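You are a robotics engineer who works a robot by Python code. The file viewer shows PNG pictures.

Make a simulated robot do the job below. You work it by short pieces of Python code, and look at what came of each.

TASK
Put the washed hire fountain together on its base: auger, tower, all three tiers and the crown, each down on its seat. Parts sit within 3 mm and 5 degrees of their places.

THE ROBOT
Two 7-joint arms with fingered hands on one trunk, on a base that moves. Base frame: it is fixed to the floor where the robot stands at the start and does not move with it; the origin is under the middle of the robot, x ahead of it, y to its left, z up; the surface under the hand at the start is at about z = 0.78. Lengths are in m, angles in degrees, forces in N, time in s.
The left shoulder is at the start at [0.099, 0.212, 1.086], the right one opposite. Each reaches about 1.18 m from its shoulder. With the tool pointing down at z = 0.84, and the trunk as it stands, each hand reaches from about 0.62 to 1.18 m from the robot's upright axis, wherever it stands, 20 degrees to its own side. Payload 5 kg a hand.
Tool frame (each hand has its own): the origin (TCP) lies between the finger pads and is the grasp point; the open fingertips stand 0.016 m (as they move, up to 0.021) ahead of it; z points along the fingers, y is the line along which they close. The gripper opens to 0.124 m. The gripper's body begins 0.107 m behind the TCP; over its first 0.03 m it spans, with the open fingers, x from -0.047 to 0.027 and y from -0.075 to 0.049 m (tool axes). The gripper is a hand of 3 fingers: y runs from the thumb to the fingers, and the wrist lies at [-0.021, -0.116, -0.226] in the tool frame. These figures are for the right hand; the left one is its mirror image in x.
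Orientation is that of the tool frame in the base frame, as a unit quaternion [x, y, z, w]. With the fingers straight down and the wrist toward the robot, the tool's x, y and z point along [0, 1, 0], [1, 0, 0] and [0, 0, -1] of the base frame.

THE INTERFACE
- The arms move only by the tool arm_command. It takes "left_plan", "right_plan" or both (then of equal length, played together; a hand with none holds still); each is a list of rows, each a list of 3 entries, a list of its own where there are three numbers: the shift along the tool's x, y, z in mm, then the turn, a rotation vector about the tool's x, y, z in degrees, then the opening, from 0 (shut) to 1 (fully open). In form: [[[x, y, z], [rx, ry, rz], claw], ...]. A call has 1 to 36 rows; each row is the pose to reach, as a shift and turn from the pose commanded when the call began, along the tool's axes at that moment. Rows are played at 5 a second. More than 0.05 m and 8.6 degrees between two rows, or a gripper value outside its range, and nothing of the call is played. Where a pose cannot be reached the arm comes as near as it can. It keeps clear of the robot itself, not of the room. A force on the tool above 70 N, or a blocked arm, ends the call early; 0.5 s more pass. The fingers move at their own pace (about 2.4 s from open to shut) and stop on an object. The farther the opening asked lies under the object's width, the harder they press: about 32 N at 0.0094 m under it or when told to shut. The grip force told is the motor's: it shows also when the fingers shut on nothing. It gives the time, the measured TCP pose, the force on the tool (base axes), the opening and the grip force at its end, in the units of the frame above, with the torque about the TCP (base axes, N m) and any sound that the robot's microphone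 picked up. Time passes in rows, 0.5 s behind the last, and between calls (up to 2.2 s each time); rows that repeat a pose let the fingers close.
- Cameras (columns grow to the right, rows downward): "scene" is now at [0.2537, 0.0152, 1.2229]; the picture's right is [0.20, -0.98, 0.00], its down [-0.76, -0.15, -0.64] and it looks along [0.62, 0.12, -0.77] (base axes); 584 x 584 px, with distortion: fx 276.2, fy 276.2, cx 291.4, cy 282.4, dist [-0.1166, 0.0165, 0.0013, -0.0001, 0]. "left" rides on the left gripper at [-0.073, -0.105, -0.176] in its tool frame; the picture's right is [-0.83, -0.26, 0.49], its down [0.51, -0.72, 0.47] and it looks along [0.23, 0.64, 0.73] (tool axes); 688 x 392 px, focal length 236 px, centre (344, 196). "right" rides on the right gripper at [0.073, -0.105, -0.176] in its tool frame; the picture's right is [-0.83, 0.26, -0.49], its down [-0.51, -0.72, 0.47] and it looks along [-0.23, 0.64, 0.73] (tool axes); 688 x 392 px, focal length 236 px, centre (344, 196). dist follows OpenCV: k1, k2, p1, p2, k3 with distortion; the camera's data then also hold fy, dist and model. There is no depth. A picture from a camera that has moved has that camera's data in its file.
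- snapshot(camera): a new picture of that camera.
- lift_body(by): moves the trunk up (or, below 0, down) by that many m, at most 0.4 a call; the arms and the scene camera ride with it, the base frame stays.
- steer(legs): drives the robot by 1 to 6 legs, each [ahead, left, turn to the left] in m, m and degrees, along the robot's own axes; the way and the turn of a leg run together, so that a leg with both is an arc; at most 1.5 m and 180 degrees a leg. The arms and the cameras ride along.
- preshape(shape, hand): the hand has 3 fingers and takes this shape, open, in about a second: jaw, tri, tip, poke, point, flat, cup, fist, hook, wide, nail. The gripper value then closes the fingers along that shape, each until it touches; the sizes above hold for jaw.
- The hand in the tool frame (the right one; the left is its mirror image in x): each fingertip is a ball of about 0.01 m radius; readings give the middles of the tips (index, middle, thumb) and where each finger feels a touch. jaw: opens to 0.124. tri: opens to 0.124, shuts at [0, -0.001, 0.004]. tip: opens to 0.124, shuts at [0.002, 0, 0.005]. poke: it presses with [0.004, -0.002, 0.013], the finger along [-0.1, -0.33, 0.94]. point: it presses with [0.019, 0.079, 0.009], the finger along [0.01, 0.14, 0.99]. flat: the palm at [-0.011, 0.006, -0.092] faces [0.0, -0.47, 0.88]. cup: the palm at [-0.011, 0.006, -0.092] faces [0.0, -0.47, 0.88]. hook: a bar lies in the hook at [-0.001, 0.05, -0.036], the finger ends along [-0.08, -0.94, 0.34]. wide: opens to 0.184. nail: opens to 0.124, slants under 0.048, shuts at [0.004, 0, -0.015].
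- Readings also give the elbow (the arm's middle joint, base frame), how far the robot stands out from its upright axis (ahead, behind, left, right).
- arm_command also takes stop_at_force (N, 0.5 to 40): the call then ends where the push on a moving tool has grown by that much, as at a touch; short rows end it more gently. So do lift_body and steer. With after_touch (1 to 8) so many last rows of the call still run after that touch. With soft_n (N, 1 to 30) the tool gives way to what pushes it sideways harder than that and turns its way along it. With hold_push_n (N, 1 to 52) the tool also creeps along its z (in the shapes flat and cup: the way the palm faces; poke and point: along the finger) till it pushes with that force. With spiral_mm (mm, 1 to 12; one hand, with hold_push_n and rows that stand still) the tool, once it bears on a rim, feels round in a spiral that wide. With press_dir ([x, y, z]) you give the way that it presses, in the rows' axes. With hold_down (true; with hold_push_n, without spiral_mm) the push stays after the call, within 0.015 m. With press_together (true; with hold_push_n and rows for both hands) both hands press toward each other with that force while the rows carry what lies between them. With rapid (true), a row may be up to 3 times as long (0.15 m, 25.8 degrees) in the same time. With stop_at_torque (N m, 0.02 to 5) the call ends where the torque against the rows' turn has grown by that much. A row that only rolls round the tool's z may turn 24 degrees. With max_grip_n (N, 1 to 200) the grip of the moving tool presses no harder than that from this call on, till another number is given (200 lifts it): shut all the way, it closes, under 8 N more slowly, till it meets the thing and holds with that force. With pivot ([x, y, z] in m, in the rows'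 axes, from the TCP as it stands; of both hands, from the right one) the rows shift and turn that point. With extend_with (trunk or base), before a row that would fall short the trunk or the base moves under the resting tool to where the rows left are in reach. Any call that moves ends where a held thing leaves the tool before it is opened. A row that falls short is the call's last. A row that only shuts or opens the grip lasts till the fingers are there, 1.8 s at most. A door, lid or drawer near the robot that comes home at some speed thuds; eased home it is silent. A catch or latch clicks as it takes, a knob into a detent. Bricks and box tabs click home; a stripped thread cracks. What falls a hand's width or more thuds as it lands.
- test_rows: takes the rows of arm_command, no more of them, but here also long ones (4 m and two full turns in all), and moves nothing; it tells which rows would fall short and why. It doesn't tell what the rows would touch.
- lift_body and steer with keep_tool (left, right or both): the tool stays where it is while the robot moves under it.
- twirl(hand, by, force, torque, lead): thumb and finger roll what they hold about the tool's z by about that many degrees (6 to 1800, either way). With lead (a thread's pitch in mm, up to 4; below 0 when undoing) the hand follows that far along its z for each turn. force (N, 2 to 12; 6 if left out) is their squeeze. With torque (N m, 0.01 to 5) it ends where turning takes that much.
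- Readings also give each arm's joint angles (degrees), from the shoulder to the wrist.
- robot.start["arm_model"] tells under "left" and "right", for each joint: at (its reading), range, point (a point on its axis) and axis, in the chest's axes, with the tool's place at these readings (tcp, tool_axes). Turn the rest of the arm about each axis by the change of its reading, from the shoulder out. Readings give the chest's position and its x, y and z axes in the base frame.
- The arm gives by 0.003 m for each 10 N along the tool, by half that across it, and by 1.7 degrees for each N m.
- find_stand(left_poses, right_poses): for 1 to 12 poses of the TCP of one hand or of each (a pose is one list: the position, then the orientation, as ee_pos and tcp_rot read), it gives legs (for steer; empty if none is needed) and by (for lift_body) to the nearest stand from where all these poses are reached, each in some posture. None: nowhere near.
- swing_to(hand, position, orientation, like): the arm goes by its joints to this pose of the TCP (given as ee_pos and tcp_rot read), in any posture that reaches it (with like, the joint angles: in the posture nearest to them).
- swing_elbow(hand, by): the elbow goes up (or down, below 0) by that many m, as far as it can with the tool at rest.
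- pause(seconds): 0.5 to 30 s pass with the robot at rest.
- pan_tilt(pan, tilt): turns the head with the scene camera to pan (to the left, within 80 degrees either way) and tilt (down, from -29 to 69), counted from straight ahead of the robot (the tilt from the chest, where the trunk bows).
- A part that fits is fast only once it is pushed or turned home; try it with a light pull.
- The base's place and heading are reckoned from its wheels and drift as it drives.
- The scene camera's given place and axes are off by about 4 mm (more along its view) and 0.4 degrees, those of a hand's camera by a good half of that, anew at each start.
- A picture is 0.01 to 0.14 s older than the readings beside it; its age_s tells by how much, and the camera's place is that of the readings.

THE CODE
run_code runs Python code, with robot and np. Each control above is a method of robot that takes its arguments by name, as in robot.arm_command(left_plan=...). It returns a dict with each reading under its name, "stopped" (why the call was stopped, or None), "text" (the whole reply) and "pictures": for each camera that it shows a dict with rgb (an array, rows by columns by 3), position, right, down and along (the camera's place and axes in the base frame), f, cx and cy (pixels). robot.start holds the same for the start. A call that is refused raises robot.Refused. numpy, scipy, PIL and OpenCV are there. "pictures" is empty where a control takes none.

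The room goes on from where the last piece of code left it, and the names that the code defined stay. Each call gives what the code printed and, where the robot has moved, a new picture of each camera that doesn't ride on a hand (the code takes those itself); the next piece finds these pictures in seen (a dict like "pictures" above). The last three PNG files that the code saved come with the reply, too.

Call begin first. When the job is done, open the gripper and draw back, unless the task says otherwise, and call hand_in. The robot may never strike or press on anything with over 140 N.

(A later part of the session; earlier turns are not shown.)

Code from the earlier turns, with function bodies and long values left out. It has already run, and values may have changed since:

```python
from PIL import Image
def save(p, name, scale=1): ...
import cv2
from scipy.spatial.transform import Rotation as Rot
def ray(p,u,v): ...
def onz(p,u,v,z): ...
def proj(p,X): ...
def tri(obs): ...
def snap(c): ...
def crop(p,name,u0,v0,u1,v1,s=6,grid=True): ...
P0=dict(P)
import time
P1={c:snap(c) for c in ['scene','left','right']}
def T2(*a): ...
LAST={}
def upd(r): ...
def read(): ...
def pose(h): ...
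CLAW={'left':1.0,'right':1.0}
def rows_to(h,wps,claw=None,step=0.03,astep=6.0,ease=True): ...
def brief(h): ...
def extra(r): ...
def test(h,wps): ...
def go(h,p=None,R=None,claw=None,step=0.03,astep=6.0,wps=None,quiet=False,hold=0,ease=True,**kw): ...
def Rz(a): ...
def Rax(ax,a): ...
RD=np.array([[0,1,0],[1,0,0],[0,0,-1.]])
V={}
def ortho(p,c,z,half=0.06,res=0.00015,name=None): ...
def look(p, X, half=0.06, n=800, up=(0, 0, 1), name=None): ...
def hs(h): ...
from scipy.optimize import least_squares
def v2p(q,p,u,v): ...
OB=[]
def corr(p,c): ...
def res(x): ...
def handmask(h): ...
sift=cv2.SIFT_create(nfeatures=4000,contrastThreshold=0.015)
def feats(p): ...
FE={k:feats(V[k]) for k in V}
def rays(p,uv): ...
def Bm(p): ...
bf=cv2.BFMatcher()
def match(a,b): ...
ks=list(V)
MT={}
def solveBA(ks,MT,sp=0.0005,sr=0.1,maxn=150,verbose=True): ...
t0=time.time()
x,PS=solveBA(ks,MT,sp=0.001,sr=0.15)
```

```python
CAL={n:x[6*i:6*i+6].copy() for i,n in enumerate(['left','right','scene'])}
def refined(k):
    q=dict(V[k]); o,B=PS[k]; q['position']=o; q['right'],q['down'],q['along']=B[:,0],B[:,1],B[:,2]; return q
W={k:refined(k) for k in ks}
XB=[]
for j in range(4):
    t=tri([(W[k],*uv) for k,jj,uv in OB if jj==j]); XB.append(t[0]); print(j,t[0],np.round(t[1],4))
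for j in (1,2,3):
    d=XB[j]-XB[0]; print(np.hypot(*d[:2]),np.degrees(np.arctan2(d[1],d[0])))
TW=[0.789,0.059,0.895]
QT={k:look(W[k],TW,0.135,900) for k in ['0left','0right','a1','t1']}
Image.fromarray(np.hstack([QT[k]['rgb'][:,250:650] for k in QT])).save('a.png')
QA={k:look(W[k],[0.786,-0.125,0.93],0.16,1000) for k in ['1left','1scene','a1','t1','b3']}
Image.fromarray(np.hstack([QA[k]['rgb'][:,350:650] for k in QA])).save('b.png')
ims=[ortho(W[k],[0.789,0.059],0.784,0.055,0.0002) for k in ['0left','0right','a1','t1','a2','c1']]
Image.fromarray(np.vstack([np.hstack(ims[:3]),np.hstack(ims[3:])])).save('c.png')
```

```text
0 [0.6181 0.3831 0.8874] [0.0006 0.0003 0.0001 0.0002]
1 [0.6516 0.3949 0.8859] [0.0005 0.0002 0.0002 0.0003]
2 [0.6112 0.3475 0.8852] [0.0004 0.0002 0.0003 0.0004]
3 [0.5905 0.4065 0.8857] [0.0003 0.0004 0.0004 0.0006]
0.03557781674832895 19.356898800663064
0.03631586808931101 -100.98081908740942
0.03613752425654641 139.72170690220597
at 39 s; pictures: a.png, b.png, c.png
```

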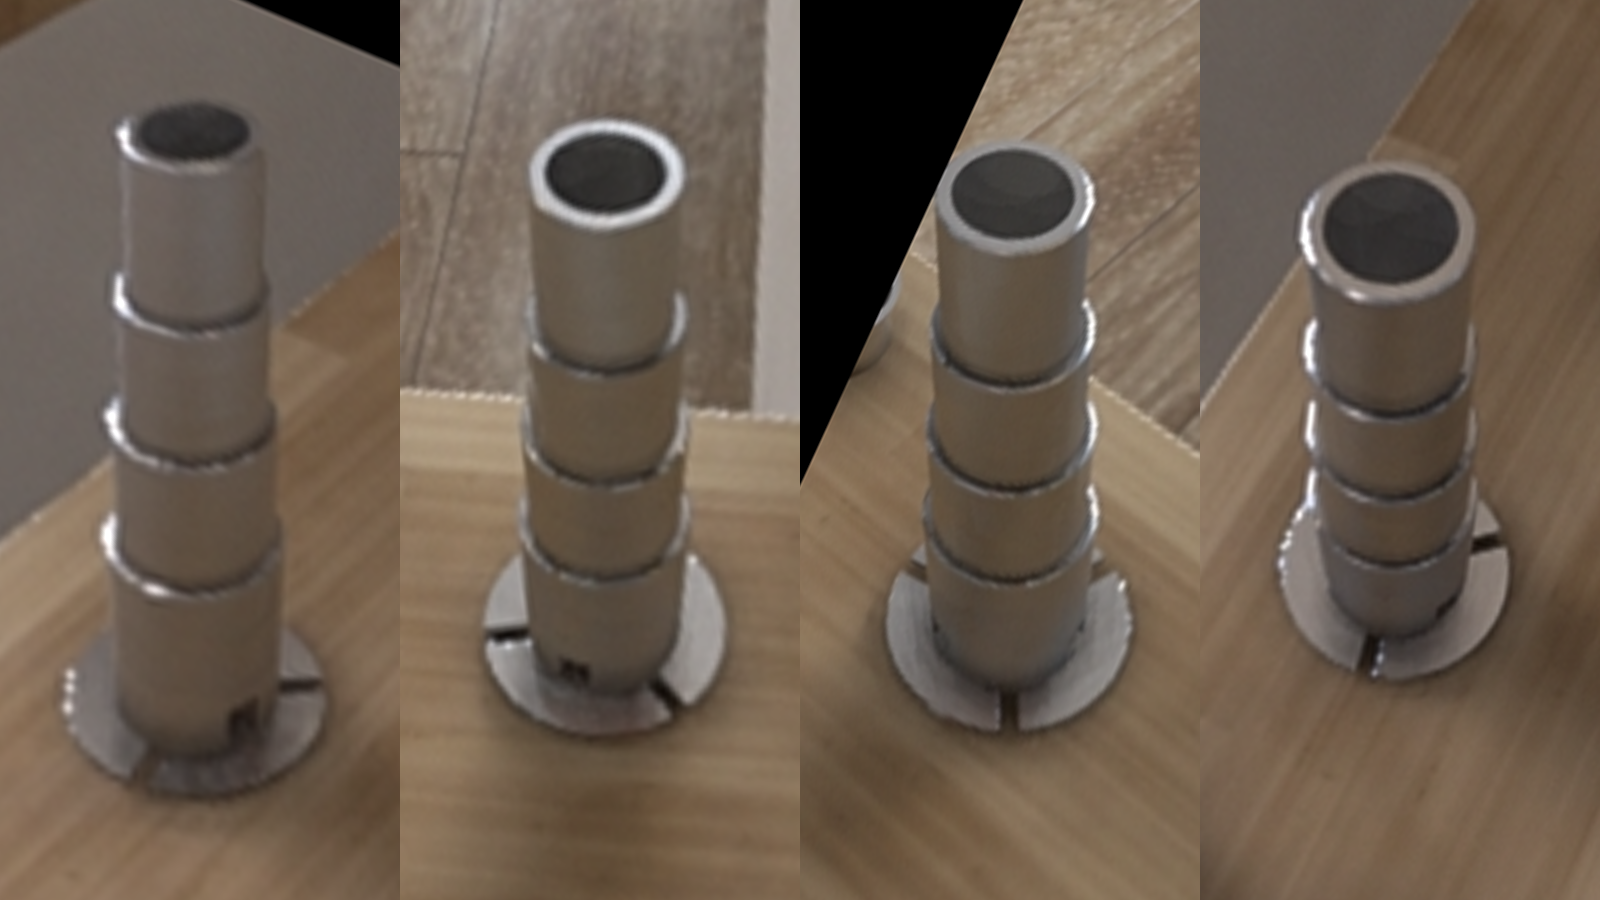

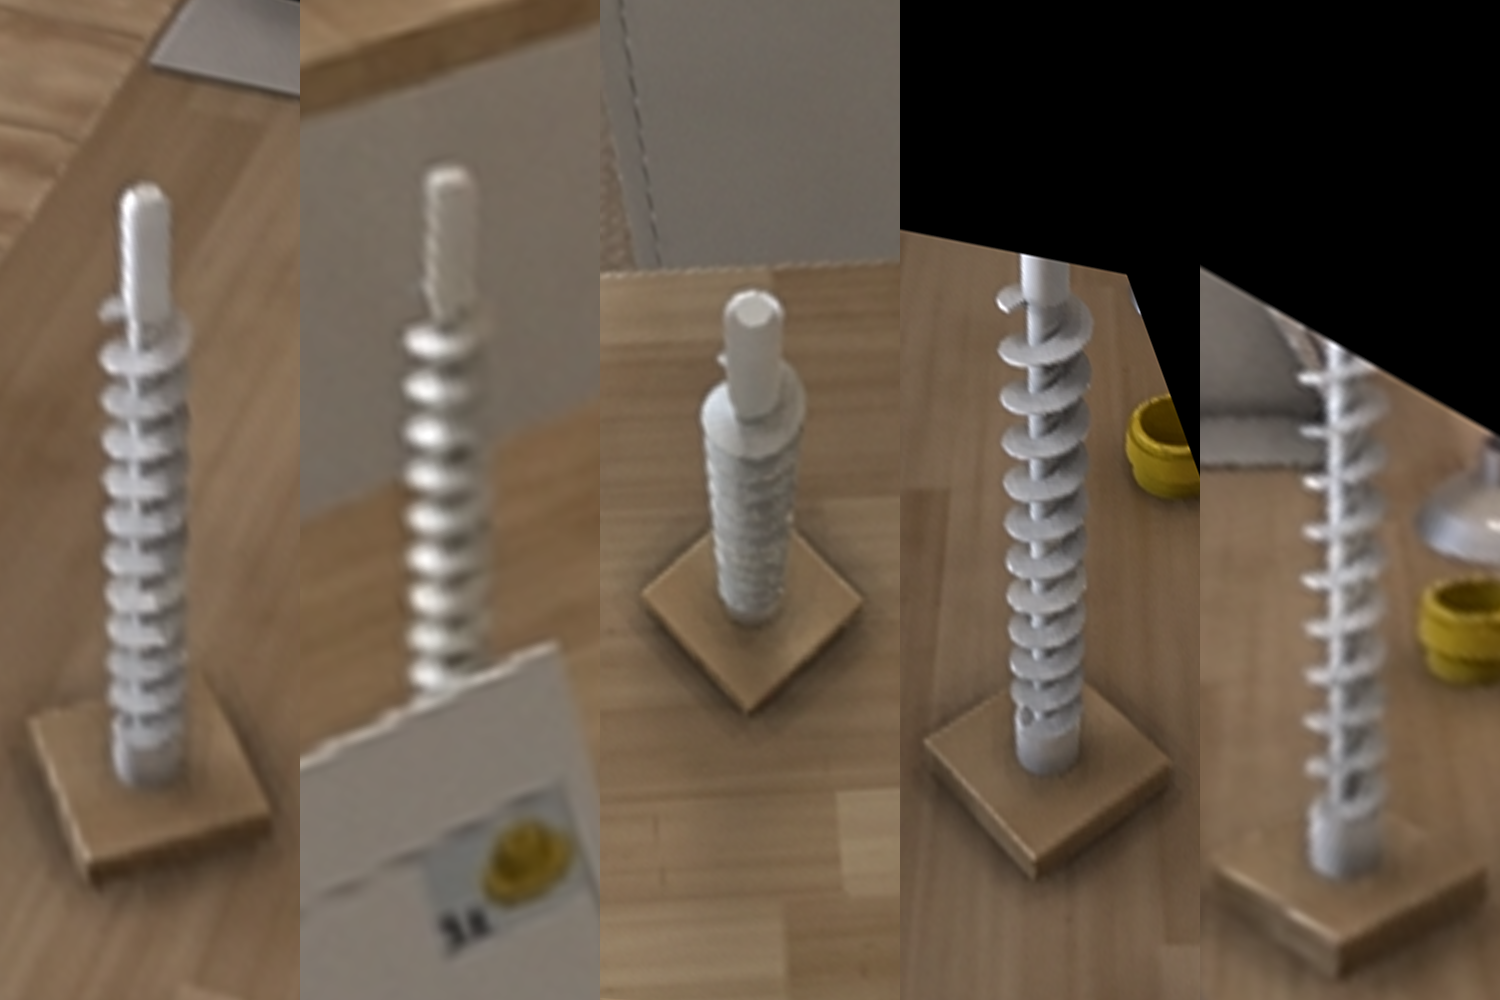

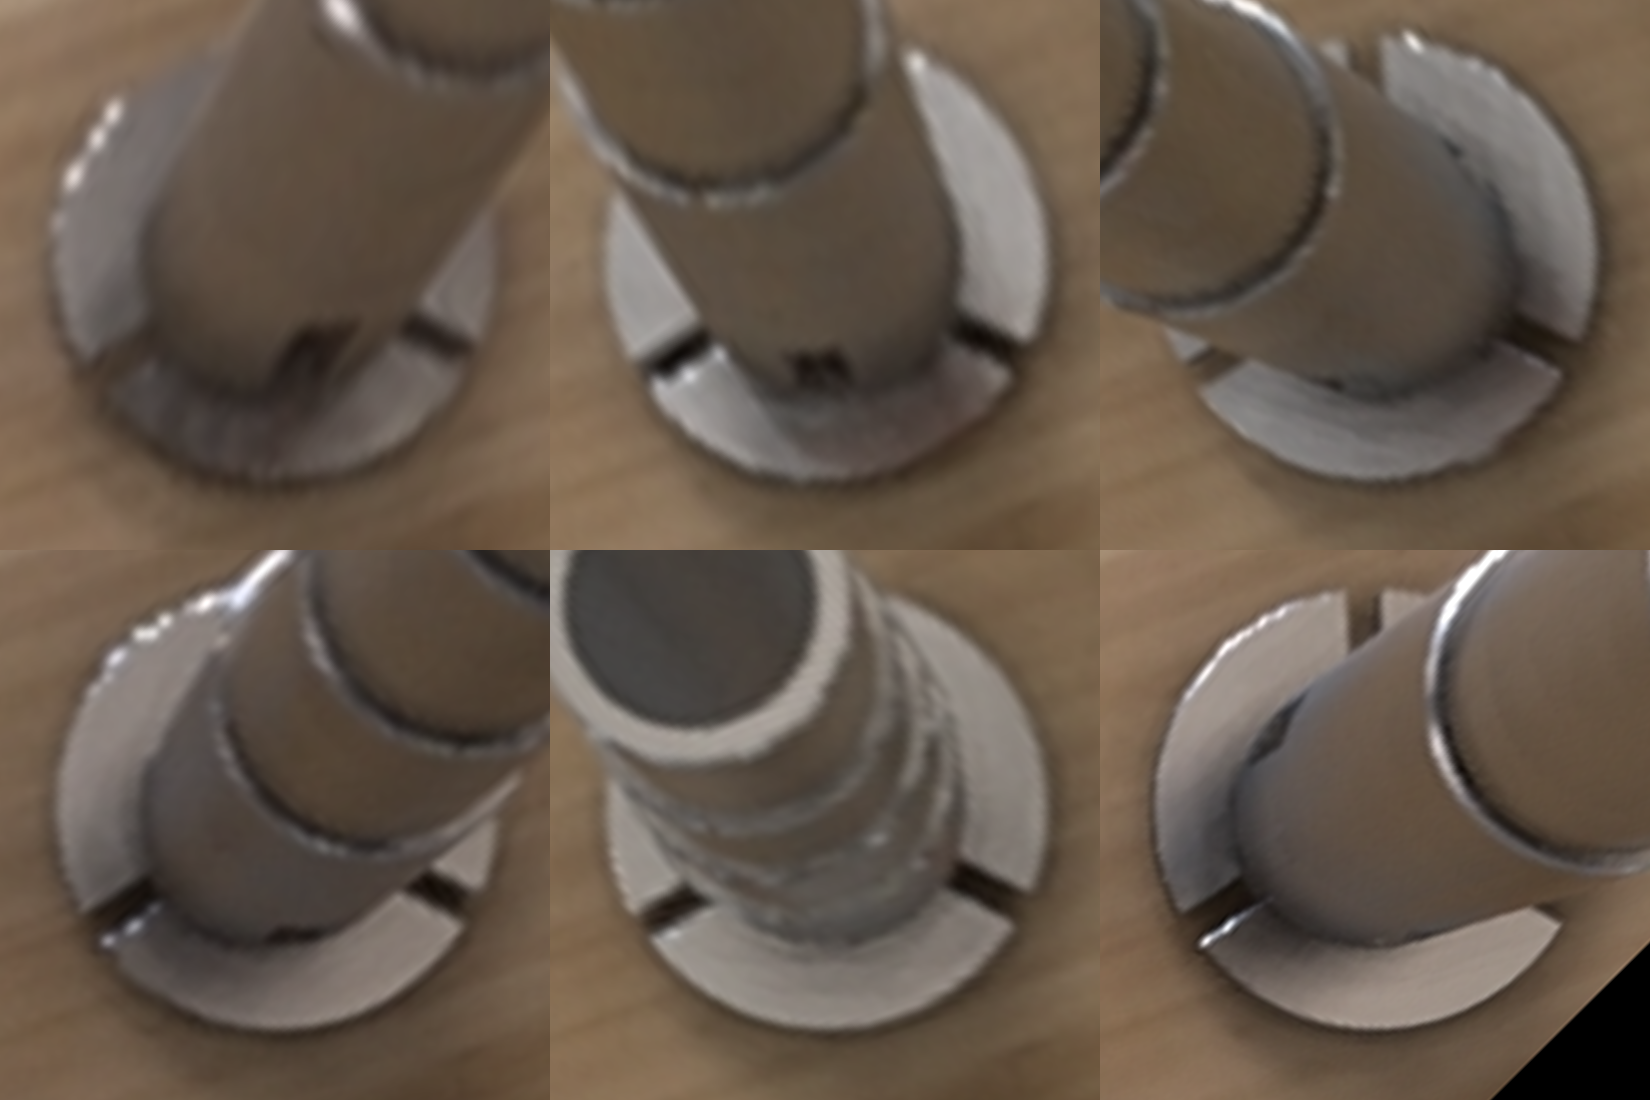

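```python
def onaxis(q,u,v,c,r=0):
    # height where the pixel ray meets the vertical cylinder (radius r, near side) or passes the axis
    o,d=ray(q,u,v); dh=np.linalg.norm(d[:2]); t=((np.array(c[:2])-o[:2])@d[:2]/dh-r)/dh
    X=o+t*d; lat=np.cross(np.r_[d[:2]/dh,0],np.r_[X[:2]-np.array(c[:2]),0])[2]
    return round(X[2],4),round(lat,4)
kk=list(QT)
def tt(Qd,pts,off,w): 
    return tri([(Qd[k],u-i*w+off,v) for i,(k,(u,v)) in enumerate(zip(Qd,pts)) if u is not None])
print('tower top',tt(QT,[(193,132),(605,172),(1013,193),(1390,227)],250,400))
TC=[0.7926,0.0586]
for nm,r,vs in [('s1',0.0235,(330,368,386,413)),('s2',0.025,(466,484,491,497)),('s3',0.027,(594,580,580,565))]:
    print(nm,[onaxis(QT[k],445 if i==0 else 455,v,TC,r) for i,(k,v) in enumerate(zip(QT,vs))])
q=QT['0right']
for nm,v,ul,ur in [('top',175,530,686),('top hole',172,545,666),('sec3',320,527,688),('sec2',440,524,689),('sec1',540,521,691),('base',640,484,727)]:
    a=onaxis(q,ul-400+250,v,TC); b=onaxis(q,ur-400+250,v,TC); print(nm,a,b,a[1]-b[1])
print('auger top',tt(QA,[(146,190),(450,175),(754,313),(None,None),(None,None)],350,300))
print('stand corner',tt(QA,[(90,868),(None,None),(None,None),(1033,864),(1335,948)],350,300))
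for k,i,pts in [('a1',2,[(643,596),(749,711),(861,599)]),('t1',3,[(926,743),(1033,864),(1169,763)])]:
    X=[onz(QA[k],u-300*i+350,v,0.794) for u,v in pts]; print(np.array(X),(X[0]+X[2])/2,np.degrees(np.arctan2(*(X[0]-X[1])[1::-1])),np.degrees(np.arctan2(*(X[2]-X[1])[1::-1])))
ims=[ortho(W[k],XB[0],0.8865,0.012,0.00005) for k in ['b1','b2','b3','b4']]
Image.fromarray(np.hstack(ims)).save('a.png')
ims=[ortho(W[k],XB[0],0.915,0.125,0.0005) for k in ['b1','b2','b3','b4','1left','0left']]
Image.fromarray(np.vstack([np.hstack(ims[:3]),np.hstack(ims[3:])])).save('b.png')
```

```text
tower top (array([0.7924, 0.0591, 1.0026]), [9.869125791029975e-05, 0.0002078046577222065, 0.0002200464702848487, 0.00018954123708147638])
s1 [(np.float64(0.9549), np.float64(-0.0001)), (np.float64(0.9578), np.float64(0.0005)), (np.float64(0.9573), np.float64(0.002)), (np.float64(0.9596), np.float64(-0.0035))]
s2 [(np.float64(0.9075), np.float64(-0.0)), (np.float64(0.9085), np.float64(0.0004)), (np.float64(0.9094), np.float64(0.0018)), (np.float64(0.9111), np.float64(-0.0038))]
s3 [(np.float64(0.8578), np.float64(0.0001)), (np.float64(0.8595), np.float64(0.0002)), (np.float64(0.8612), np.float64(0.0016)), (np.float64(0.8602), np.float64(-0.004))]
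top (np.float64(1.0026), np.float64(0.0186)) (np.float64(1.0029), np.float64(-0.0186)) 0.0372
top hole (np.float64(1.0032), np.float64(0.015)) (np.float64(1.0032), np.float64(-0.0138)) 0.0288
sec3 (np.float64(0.9517), np.float64(0.0215)) (np.float64(0.9521), np.float64(-0.0217)) 0.0432
sec2 (np.float64(0.8989), np.float64(0.0247)) (np.float64(0.8994), np.float64(-0.0247)) 0.0494
sec1 (np.float64(0.845), np.float64(0.0281)) (np.float64(0.8457), np.float64(-0.0282)) 0.0563
base (np.float64(0.7854), np.float64(0.0446)) (np.float64(0.7867), np.float64(-0.0447)) 0.08929999999999999
auger top (array([ 0.7874, -0.1255,  1.0507]), [0.0008505137925392216, 0.0004902663193212971, 0.0004382546042089454])
stand corner (array([ 0.7752, -0.0795,  0.7919]), [0.0011243122264735664, 0.0003596904060751116, 0.0010266873102517567])
[[ 0.7745 -0.0794  0.794 ]
 [ 0.7407 -0.1388  0.794 ]
 [ 0.8018 -0.171   0.794 ]] [ 0.7882 -0.1252  0.794 ] 60.32239251730322 -27.813290689494405
[[ 0.834  -0.1134  0.794 ]
 [ 0.7749 -0.078   0.794 ]
 [ 0.7414 -0.1381  0.794 ]] [ 0.7877 -0.1258  0.794 ] -30.899863437342137 -119.11743131646291
at 39 s; pictures: a.png, b.png
```

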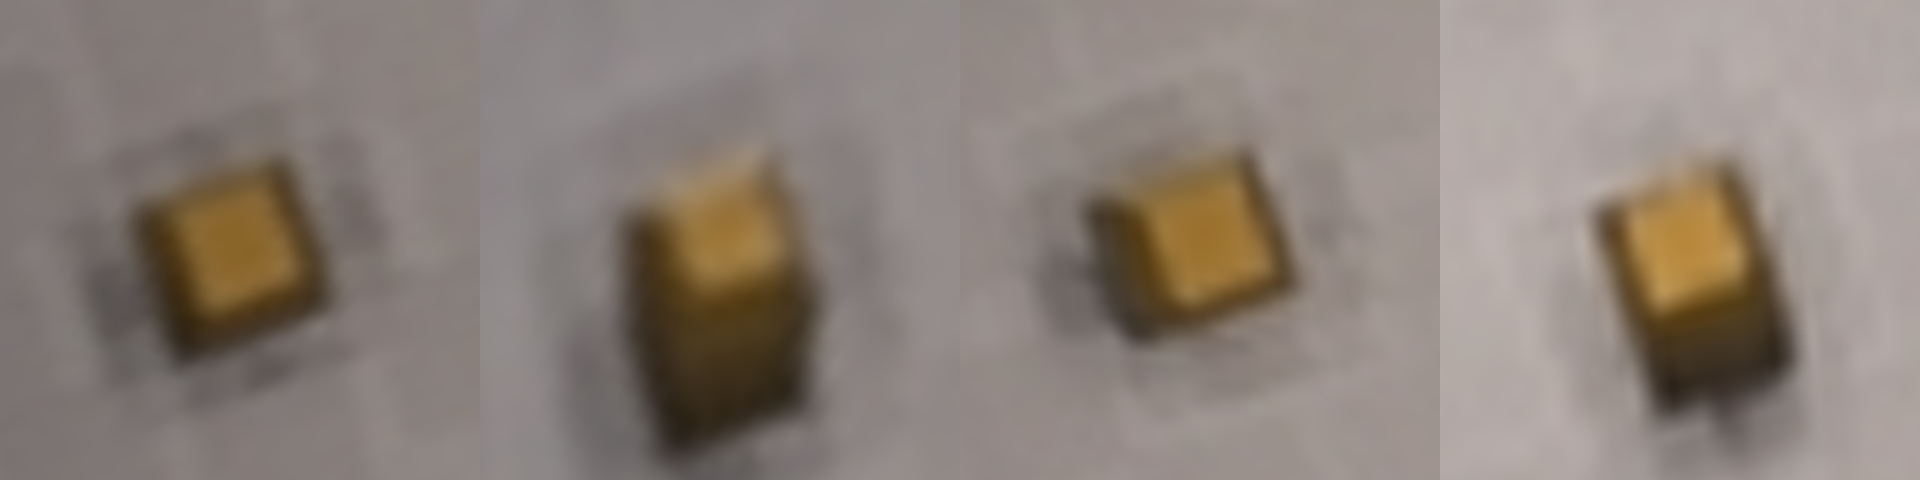

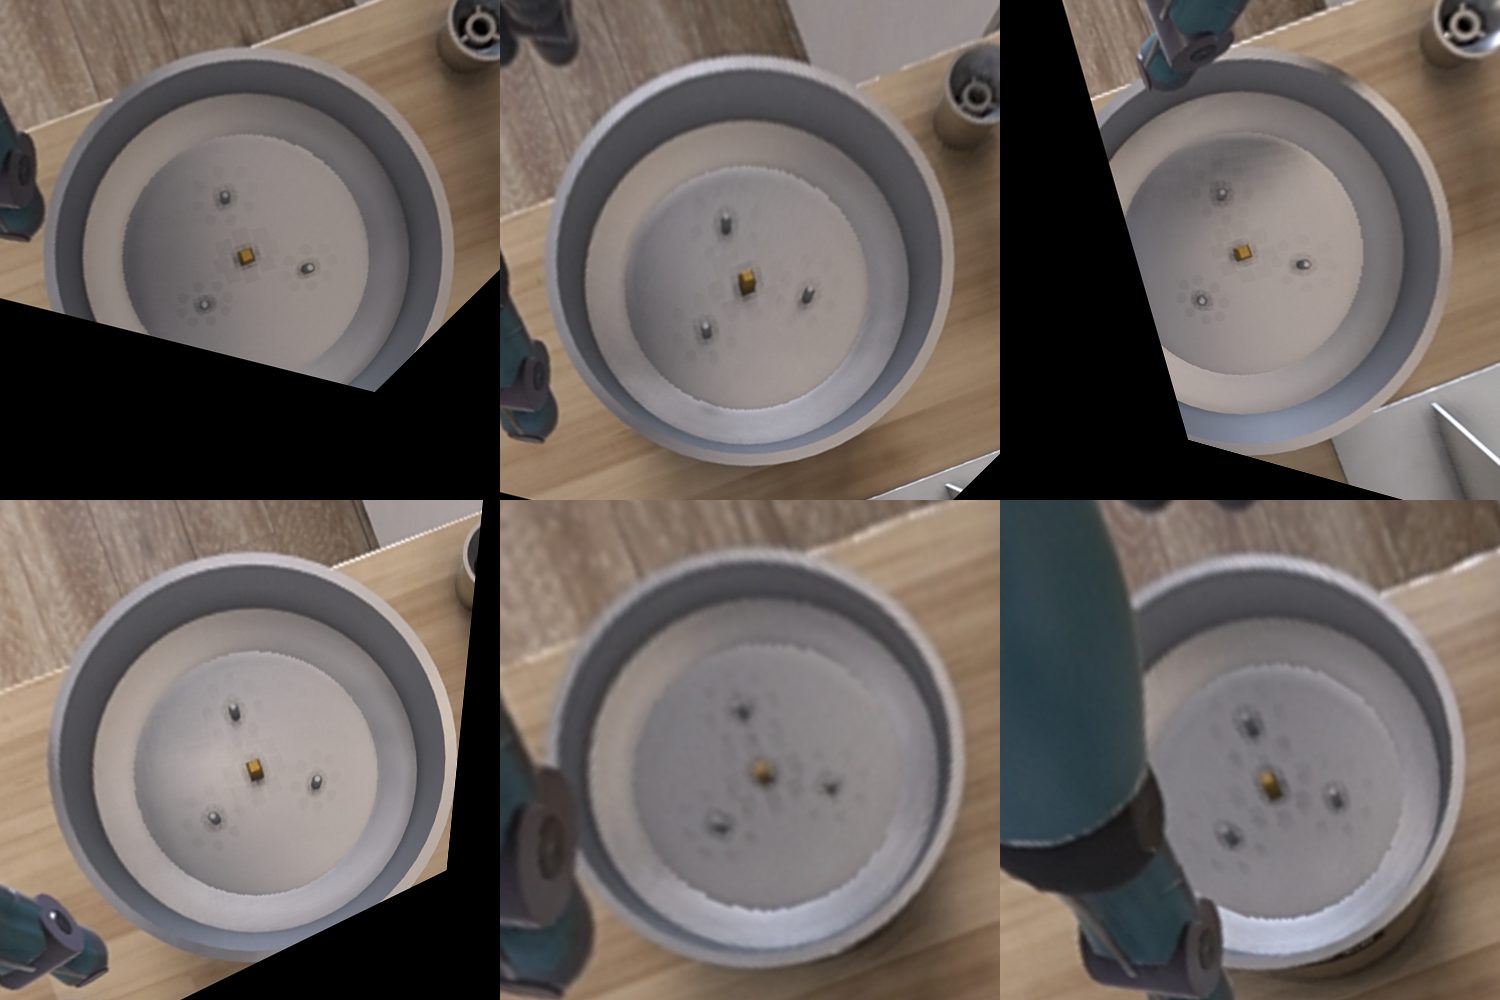

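```python
AM=robot.start['arm_model']
def chest():
    return np.array(LAST['chest position']), np.array(LAST['chest axes']).T
def fk(h,q,ch=None):
    m=AM[h]; cp,cR=chest() if ch is None else ch
    R=np.eye(3); t=np.zeros(3); pts=[]
    for i in range(7):
        a=np.array(m['axis'][i]); p=np.array(m['point'][i]); pts.append(R@p+t)
        Ri=Rot.from_rotvec(a/np.linalg.norm(a)*np.radians(q[i]-m['at'][i])).as_matrix()
        t=R@(p-Ri@p)+t; R=R@Ri
    tp=R@np.array(m['tcp'])+t; tR=R@np.array(m['tool_axes']).T
    return cp+cR@tp, cR@tR, np.array([cp+cR@p for p in pts])
for h in ['left','right']:
    p,R,pts=fk(h,LAST[h+'_joint angles']); print(p,pose(h)[0],Rot.from_matrix(R.T@pose(h)[1]).as_rotvec(degrees=True)); print(pts, LAST[h+'_elbow'])
def ik(h,p,R,q0=None,ch=None,w=0.002):
    q0=np.array(LAST[h+'_joint angles'] if q0 is None else q0,float); rg=np.array(AM[h]['range'])
    def f(q):
        pp,RR,_=fk(h,q,ch)
        return np.r_[(pp-p)*1000,Rot.from_matrix(RR.T@R).as_rotvec(degrees=True)*3,w*(q-q0)]
    s=least_squares(f,np.clip(q0,rg[:,0]+2.1,rg[:,1]-2.1),bounds=(rg[:,0]+2,rg[:,1]-2))
    return s.x,np.linalg.norm(s.fun[:6]),fk(h,s.x,ch)[2]
CT=np.array([[0.4456,0.2906,1.055],[0.5897,-0.1009,1.055]]); CB=np.array([[0.3037,0.2411,0.78],[0.4553,-0.1626,0.78]])
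g=np.linspace(0,1,25); CARD=np.array([(CT[0]*(1-a)+CT[1]*a)*b+(CB[0]*(1-a)+CB[1]*a)*(1-b) for a in g for b in g])
def clear(pts,tcp=None):
    segs=[(pts[1],pts[3]),(pts[3],pts[5])]+([(pts[5],tcp)] if tcp is not None else [])
    out=[]
    for a,b in segs:
        S=a+(b-a)*np.linspace(0,1,30)[:,None]
        out.append(np.min(np.linalg.norm(S[:,None]-CARD[None],axis=2)))
    return np.round(out,3)
B0=XB[0].copy()
for h in ['right','left']:
  for yaw in (0,30,50,-30):
    for nm,p in [('augpick',[0.7875,-0.1255,1.03]),('augplace',[B0[0],B0[1],1.11]),('towpick',[0.7925,0.059,0.985]),('towhigh',[B0[0],B0[1],1.37])]:
        q,e,pts=ik(h,np.array(p),Rz(yaw)@RD); print(h,yaw,nm,round(e,1),q.round(0),pts[3].round(2),clear(pts))
```

```text
[0.6812 0.4821 1.1201] [0.6817 0.4819 1.1205] [-0.1057  0.0553  0.0113]
[[0.0599 0.1272 1.2856]
 [0.0599 0.211  1.2856]
 [0.0882 0.3473 1.2502]
 [0.1877 0.6611 1.1792]
 [0.3212 0.6314 1.2297]
 [0.5665 0.5032 1.3462]
 [0.5993 0.5032 1.3021]] [0.1892, 0.6595, 1.1793]
[ 0.8393 -0.0515  1.1192] [ 0.8393 -0.0508  1.1184] [-0.1039  0.0076  0.0243]
[[ 0.0599 -0.1287  1.2855]
 [ 0.0599 -0.2124  1.2855]
 [ 0.1819 -0.278   1.2478]
 [ 0.4854 -0.4039  1.1739]
 [ 0.5833 -0.3078  1.223 ]
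 [ 0.7242 -0.0725  1.3451]
 [ 0.7572 -0.0725  1.3011]] [0.4875, -0.4011, 1.1753]
right 0 augpick 0.0 [ 86.  39. -58. 105.  42. -87.  54.] [ 0.42 -0.49  1.13] [0.414 0.21 ]
right 0 augplace 0.0 [  98.  -15.  -70.   85.   33. -110.   80.] [ 0.5  -0.05  1.18] [0.144 0.144]
right 0 towpick 0.0 [ 87.  20. -66.  96.  33. -90.  62.] [ 0.48 -0.34  1.1 ] [0.265 0.111]
right 0 towhigh 0.0 [ 125.  -18.  -62.   72.   53. -113.   76.] [ 0.49 -0.03  1.4 ] [0.348 0.348]
right 30 augpick 0.0 [ 85.  41. -55. 101.  59. -74.  20.] [ 0.4  -0.51  1.13] [0.433 0.242]
right 30 augplace 0.0 [ 98.  -9. -69.  90.  42. -93.  56.] [ 0.51 -0.11  1.18] [0.141 0.141]
right 30 towpick 0.0 [ 87.  24. -63.  95.  48. -74.  32.] [ 0.47 -0.38  1.1 ] [0.3   0.129]
right 30 towhigh 0.0 [ 119.  -14.  -56.   77.   55. -102.   50.] [ 0.51 -0.06  1.35] [0.306 0.306]
right 50 augpick 0.0 [ 82.  39. -49.  96.  71. -74.  -6.] [ 0.41 -0.49  1.11] [0.418 0.26 ]
right 50 augplace 0.0 [ 97.  -6. -67.  90.  50. -83.  36.] [ 0.52 -0.13  1.17] [0.139 0.139]
right 50 towpick 0.0 [ 86.  24. -60.  90.  61. -70.   6.] [ 0.47 -0.38  1.1 ] [0.298 0.139]
right 50 towhigh 0.0 [117. -13. -53.  76.  63. -95.  31.] [ 0.52 -0.08  1.34] [0.291 0.291]
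right -30 augpick 0.0 [  87.   32.  -59.  103.   32. -107.   79.] [ 0.45 -0.44  1.12] [0.364 0.183]
right -30 augplace 0.0 [ 115.  -19.  -85.   74.   58. -113.  115.] [ 0.5  -0.02  1.3 ] [0.254 0.254]
right -30 towpick 0.0 [  88.   13.  -66.   91.   26. -108.   86.] [ 0.49 -0.29  1.1 ] [0.209 0.095]
right -30 towhigh 0.6 [ 148.  -21.  -90.   59.   88. -107.  105.] [ 0.42 -0.01  1.53] [0.476 0.495]
left 0 augpick 0.0 [ 84.   9. -56.  92.  25. -99.  56.] [0.49 0.25 1.07] [0.028 0.032]
left 0 augplace 0.0 [ 58.  72. -21. 126.  63. -83.  40.] [0.18 0.66 1.18] [0.398 0.299]
left 0 towpick 0.0 [ 75.  26. -48. 102.  29. -92.  48.] [0.42 0.4  1.04] [0.106 0.055]
left 0 towhigh 0.0 [  98.   59.  -26.  112.   73. -113.   35.] [0.32 0.61 1.25] [0.353 0.397]
left 30 augpick 0.0 [  90.    5.  -63.   86.   23. -113.   85.] [0.51 0.22 1.11] [0.064 0.065]
left 30 augplace 0.0 [  64.   63.  -25.  128.   47. -107.   67.] [0.24 0.63 1.14] [0.358 0.262]
left 30 towpick 0.0 [  77.   20.  -51.   99.   17. -110.   73.] [0.44 0.35 1.04] [0.058 0.035]
left 30 towhigh 0.0 [ 126.   66.  -63.  114.   73. -113.   67.] [0.28 0.63 1.35] [0.403 0.46 ]
left 50 augpick 0.0 [ 105.    4.  -83.   78.   48. -113.  115.] [0.54 0.21 1.23] [0.178 0.181]
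left 50 augplace 0.0 [  86.   67.  -52.  126.   51. -113.   92.] [0.26 0.64 1.21] [0.368 0.269]
left 50 towpick 0.0 [  94.   23.  -73.   93.   37. -113.  105.] [0.49 0.37 1.15] [0.124 0.126]
left 50 towhigh 0.0 [ 151.   63.  -96.  113.   78. -113.   89.] [0.26 0.62 1.44] [0.43  0.496]
left -30 augpick 0.0 [ 84.  13. -53.  92.  40. -85.  28.] [0.48 0.29 1.07] [0.034 0.04 ]
left -30 augplace 0.0 [ 55.  73. -17. 119.  82. -74.   5.] [0.17 0.67 1.18] [0.402 0.326]
left -30 towpick 0.0 [ 76.  30. -46.  99.  47. -79.  18.] [0.41 0.43 1.05] [0.135 0.084]
left -30 towhigh 0.0 [  95.   59.  -22.  106.   87. -107.    9.] [0.32 0.61 1.24] [0.348 0.393]
at 39 s; pictures: none, as the robot has not moved
```

```python
upd(robot.lift_body(by=0.07)); brief('right'); brief('left'); print(LAST['chest position'],LAST['trunk travel left (down, up)'])
def grip(h,c,n=1,**kw):
    CLAW[h]=c
    r=upd(robot.arm_command(**{h+'_plan':[[[0,0,0],[0,0,0],c]]*n},**kw)); extra(r)
    print(h,'claw',c,'w',LAST[h+'_grip_width'],'gf',LAST[h+'_grasp_force'],LAST[h+'_fingertips'],'F',LAST[h+'_force'],LAST['stopped'])
    return r
for sh in ['tip','tri']:
    upd(robot.preshape(shape=sh,hand='right')); print(sh,LAST['right_fingertips'])
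    for c in (0.5,0.3,0.1): grip('right',c,2)
```

```text
right t 40.0 pos [ 0.8412 -0.0497  1.1884] z [ 0.001  0.001 -1.   ] y [ 1.    -0.     0.001] F [-0.6, -0.2, 1.3] T [-0.01, 0.04, 0.03] w 0.1236 gf 0.0 
   q [74.7, 16.9, -40.7, 86.7, 29.5, -96.6, 37.6] elb [0.4492, -0.3269, 1.1786] stop None
left t 40.0 pos [0.684  0.4819 1.1875] z [-0.001 -0.004 -1.   ] y [ 1.    -0.003 -0.001] F [0.5, -0.1, 0.6] T [-0.02, 0.03, -0.03] w 0.1237 gf 0.1 
   q [52.7, 63.9, -20.1, 104.4, 61.2, -83.3, 21.8] elb [0.1886, 0.6376, 1.2183] stop None
[0.0035, -0.0005, 1.3666] [-0.545, 0.018]
tip [[-0.0003, 0.0715, 0.0023], [-0.0125, -0.0036, -0.0512], [-0.0003, -0.0718, 0.0017]]
   >> left_mean force: [0.06, 0.19, 0.0]
   >> right_mean force: [-0.03, 0.12, 0.14]
   >> right joints allow a turn about the tool's z of: [40.0, -130.0]
right claw 0.5 w 0.0607 gf 0.0 [[0.0002, 0.0402, 0.0052], [-0.0138, -0.0045, -0.0565], [-0.0001, -0.042, 0.0041]] F [0.3, 1.8, -1.0] None
   >> left_mean force: [0.16, -0.03, -0.13]
   >> right_mean force: [-0.16, -0.3, 0.0]
   >> right joints allow a turn about the tool's z of: [40.0, -130.0]
right claw 0.3 w 0.0361 gf 0.0 [[0.0002, 0.0277, 0.0054], [-0.0138, -0.0045, -0.0565], [0.0005, -0.0288, 0.0043]] F [-0.3, -0.2, 0.8] None
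   >> left_mean force: [0.08, 0.19, 0.26]
   >> right_mean force: [0.09, -0.19, 0.29]
   >> right joints allow a turn about the tool's z of: [40.0, -130.0]
right claw 0.1 w 0.012 gf 0.2 [[0.0035, 0.0152, 0.0053], [-0.0138, -0.0045, -0.0565], [0.0004, -0.0156, 0.0027]] F [-0.4, -0.5, -1.1] None
tri [[0.0123, 0.07, 0.0039], [-0.0135, 0.0628, 0.0055], [-0.0003, -0.0711, 0.0025]]
   >> left_mean force: [-0.08, 0.01, 0.08]
   >> right_mean force: [0.0, -0.06, 0.04]
   >> right joints allow a turn about the tool's z of: [40.0, -130.0]
right claw 0.5 w 0.0615 gf 0.1 [[0.0128, 0.0404, 0.0059], [-0.0116, 0.0401, 0.0052], [0.0002, -0.0419, 0.0038]] F [0.1, 0.6, 0.6] None
   >> left_mean force: [0.09, -0.01, 0.04]
   >> right_mean force: [0.04, 0.06, 0.09]
   >> right joints allow a turn about the tool's z of: [40.0, -130.0]
right claw 0.3 w 0.0362 gf 0.0 [[0.0115, 0.0266, 0.0043], [-0.0117, 0.0269, 0.0054], [0.0006, -0.0279, 0.0029]] F [-0.4, -0.3, 0.2] None
   >> left_mean force: [0.19, 0.12, 0.13]
   >> right_mean force: [0.1, -0.02, 0.09]
   >> right joints allow a turn about the tool's z of: [40.0, -130.0]
right claw 0.1 w 0.011 gf 0.1 [[0.0116, 0.0116, 0.0048], [-0.0133, 0.0111, 0.0023], [0.0013, -0.0052, -0.0002]] F [-0.7, 0.4, -0.1] None
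at 51 s; pictures: scene
```

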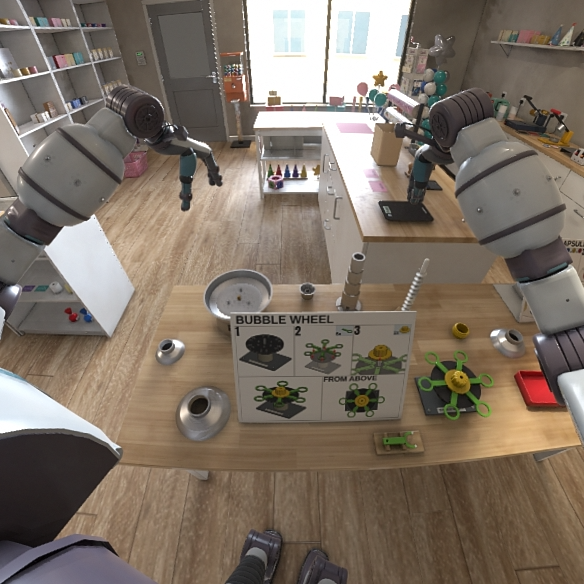

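```python
NV=[0]
def cam(h,key=None):
    p=snap(h); p['hand']=h
    if h!='scene': p['tcp']=pose(h)
    NV[0]+=1; key=key or 'v%d'%NV[0]; V[key]=p
    q=corr(p,CAL[h]); q['key']=key; W[key]=q
    return q
def settle(h,p,R,n=2,tol=0.0006,**kw):
    for i in range(n):
        p0,R0=pose(h)
        if np.linalg.norm(p0-p)<tol and np.degrees(np.linalg.norm(Rot.from_matrix(R0.T@R).as_rotvec()))<0.25: break
        go(h,p,R,hold=1,quiet=True,**kw)
    brief(h)
def extra(r):
    for l in r['text'].split('\n'):
        k=l.split(':')[0]
        if k not in robot.start and l.strip() and not l.startswith('at ') and 'allow a turn' not in l and 'mean force' not in l: print('   >>',l)
def mark(q,pts,col=(255,0,0),r=4):
    im=q['rgb']
    for u,v in proj(q,pts): cv2.circle(im,(int(round(u-0.5)),int(round(v-0.5))),r,col,1,cv2.LINE_AA)
def circ(c,r,z=None,n=60):
    a=np.linspace(0,2*np.pi,n,endpoint=False); z=c[2] if z is None else z
    return np.c_[c[0]+r*np.cos(a),c[1]+r*np.sin(a),np.full(n,z)]
def dots(q,pts,col=(255,0,0)):
    for u,v in proj(q,pts): cv2.circle(q['rgb'],(int(round(u-0.5)),int(round(v-0.5))),1,col,-1)
def tips(h):
    p,R=pose(h); return p+np.array(LAST[h+'_fingertips'])@R.T
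grip('right',0.45,2)
AUG=np.array([0.7876,-0.1255,1.0507])
Ra=Rz(0)@RD
pa=AUG-Ra@np.array([-0.0005,0.004,0]); pa[2]=1.085
go('right',wps=[([pa[0],pa[1],1.15],Ra),(pa,Ra)],hold=1); settle('right',pa,Ra)
c=cam('right'); s=cam('scene')
q=look(c,AUG,0.06,800); dots(q,circ(AUG,0.0062,n=16)); mark(q,tips('right'),(0,255,0))
q2=look(s,AUG,0.08,800); dots(q2,circ(AUG,0.0062,n=16)); mark(q2,tips('right'),(0,255,0))
Image.fromarray(np.hstack([q['rgb'],q2['rgb']])).save('a.png'); save(c,'b.png',2)
```

```text
right claw 0.45 w 0.0555 gf 0.0 [[0.0111, 0.0381, 0.0056], [-0.0123, 0.0374, 0.0046], [-0.0002, -0.0378, 0.0031]] F [0.1, 0.0, 0.0] None
right t 55.6 pos [ 0.7839 -0.1257  1.0861] z [-0.003  0.006 -1.   ] y [ 1.     0.001 -0.003] F [-0.4, 0.5, 0.2] T [0.0, 0.01, -0.02] w 0.0555 gf 0.0 
   q [61.1, 26.6, -38.0, 98.9, 29.2, -92.5, 38.0] elb [0.3736, -0.4056, 1.1036] stop None
right t 57.0 pos [ 0.7841 -0.1262  1.0858] z [ 0.003 -0.003 -1.   ] y [1.    0.003 0.003] F [0.7, 0.3, 0.4] T [-0.01, -0.02, 0.0] w 0.0555 gf 0.0 
   q [61.3, 26.6, -38.2, 98.9, 28.8, -92.5, 37.9] elb [0.374, -0.4051, 1.1029] stop None
at 57 s; pictures: scene, a.png, b.png
```

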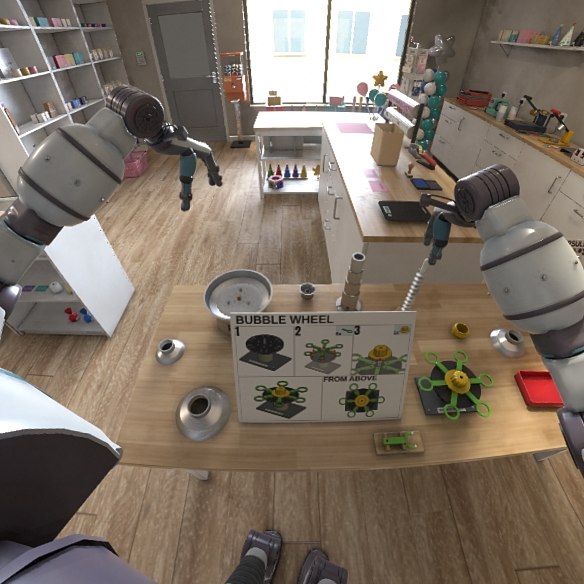

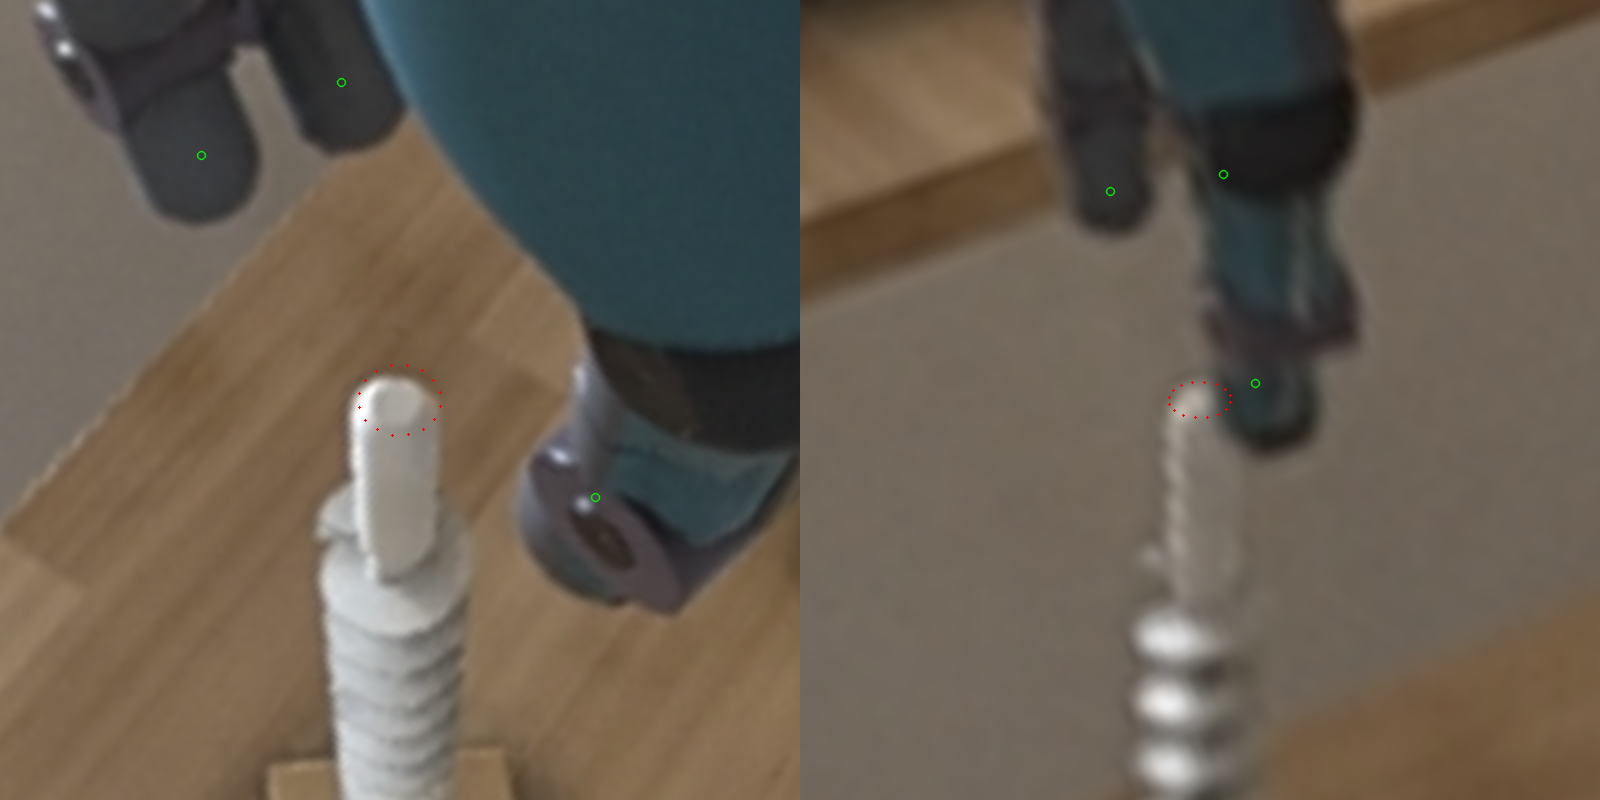

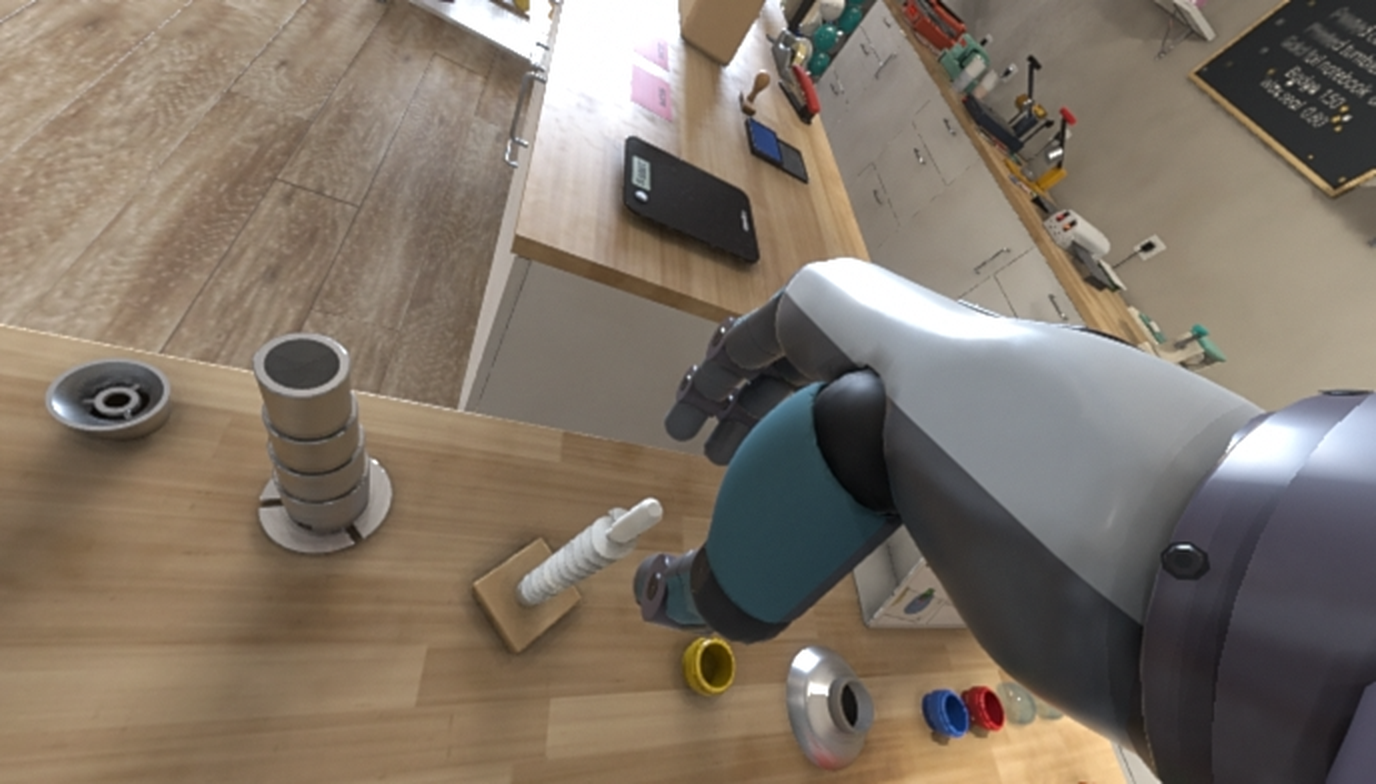

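```python
TC_={}
for h in ['left','right']:
    Ls=[]
    for k,p in V.items():
        if p['hand']==h and 'tcp' in p:
            tp,tR=p['tcp']; Ls.append((tR.T@(p['position']-tp),tR.T@Bm(p)))
    Rm=Rot.from_matrix([l[1] for l in Ls]).mean()
    for l in Ls: print(h,l[0],(Rm.inv()*Rot.from_matrix(l[1])).as_rotvec(degrees=True).round(2))
    TC_[h]=(np.mean([l[0] for l in Ls],0),Rm.as_matrix())
for i in range(3):
    read(); print(LAST['right_ee_pos'],LAST['right_tcp_rot'],snap('right')['position'],LAST['right_joint angles'])
```

```text
left [-0.071  -0.1052 -0.1766] [-0.07  0.11  0.12]
left [-0.0733 -0.1044 -0.1755] [-0.02 -0.03 -0.03]
left [-0.0735 -0.1036 -0.1755] [-0.04 -0.02 -0.07]
left [-0.0736 -0.1049 -0.1759] [-0.06 -0.06  0.08]
left [-0.0714 -0.1046 -0.1752] [ 0.1   0.07 -0.07]
left [-0.0734 -0.1058 -0.1754] [ 0.09 -0.07 -0.03]
right [ 0.0718 -0.1053 -0.1772] [ 0.13 -0.01 -0.06]
right [ 0.0723 -0.1052 -0.1762] [-0.04 -0.01 -0.02]
right [ 0.0735 -0.1052 -0.1763] [-0.1   0.02  0.08]
[0.7841, -0.1262, 1.0855] [0.706, 0.708, 0.0, 0.002] [ 0.6783 -0.0525  1.2614] [61.3, 26.6, -38.2, 98.8, 28.8, -92.5, 37.9]
[0.7841, -0.1263, 1.0855] [0.706, 0.708, 0.0, 0.002] [ 0.6783 -0.0525  1.2614] [61.3, 26.6, -38.2, 98.9, 28.8, -92.5, 37.9]
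[0.7841, -0.1263, 1.0855] [0.706, 0.708, 0.0, 0.002] [ 0.6783 -0.0526  1.2614] [61.3, 26.6, -38.2, 98.8, 28.8, -92.5, 37.9]
at 58 s; pictures: scene
```

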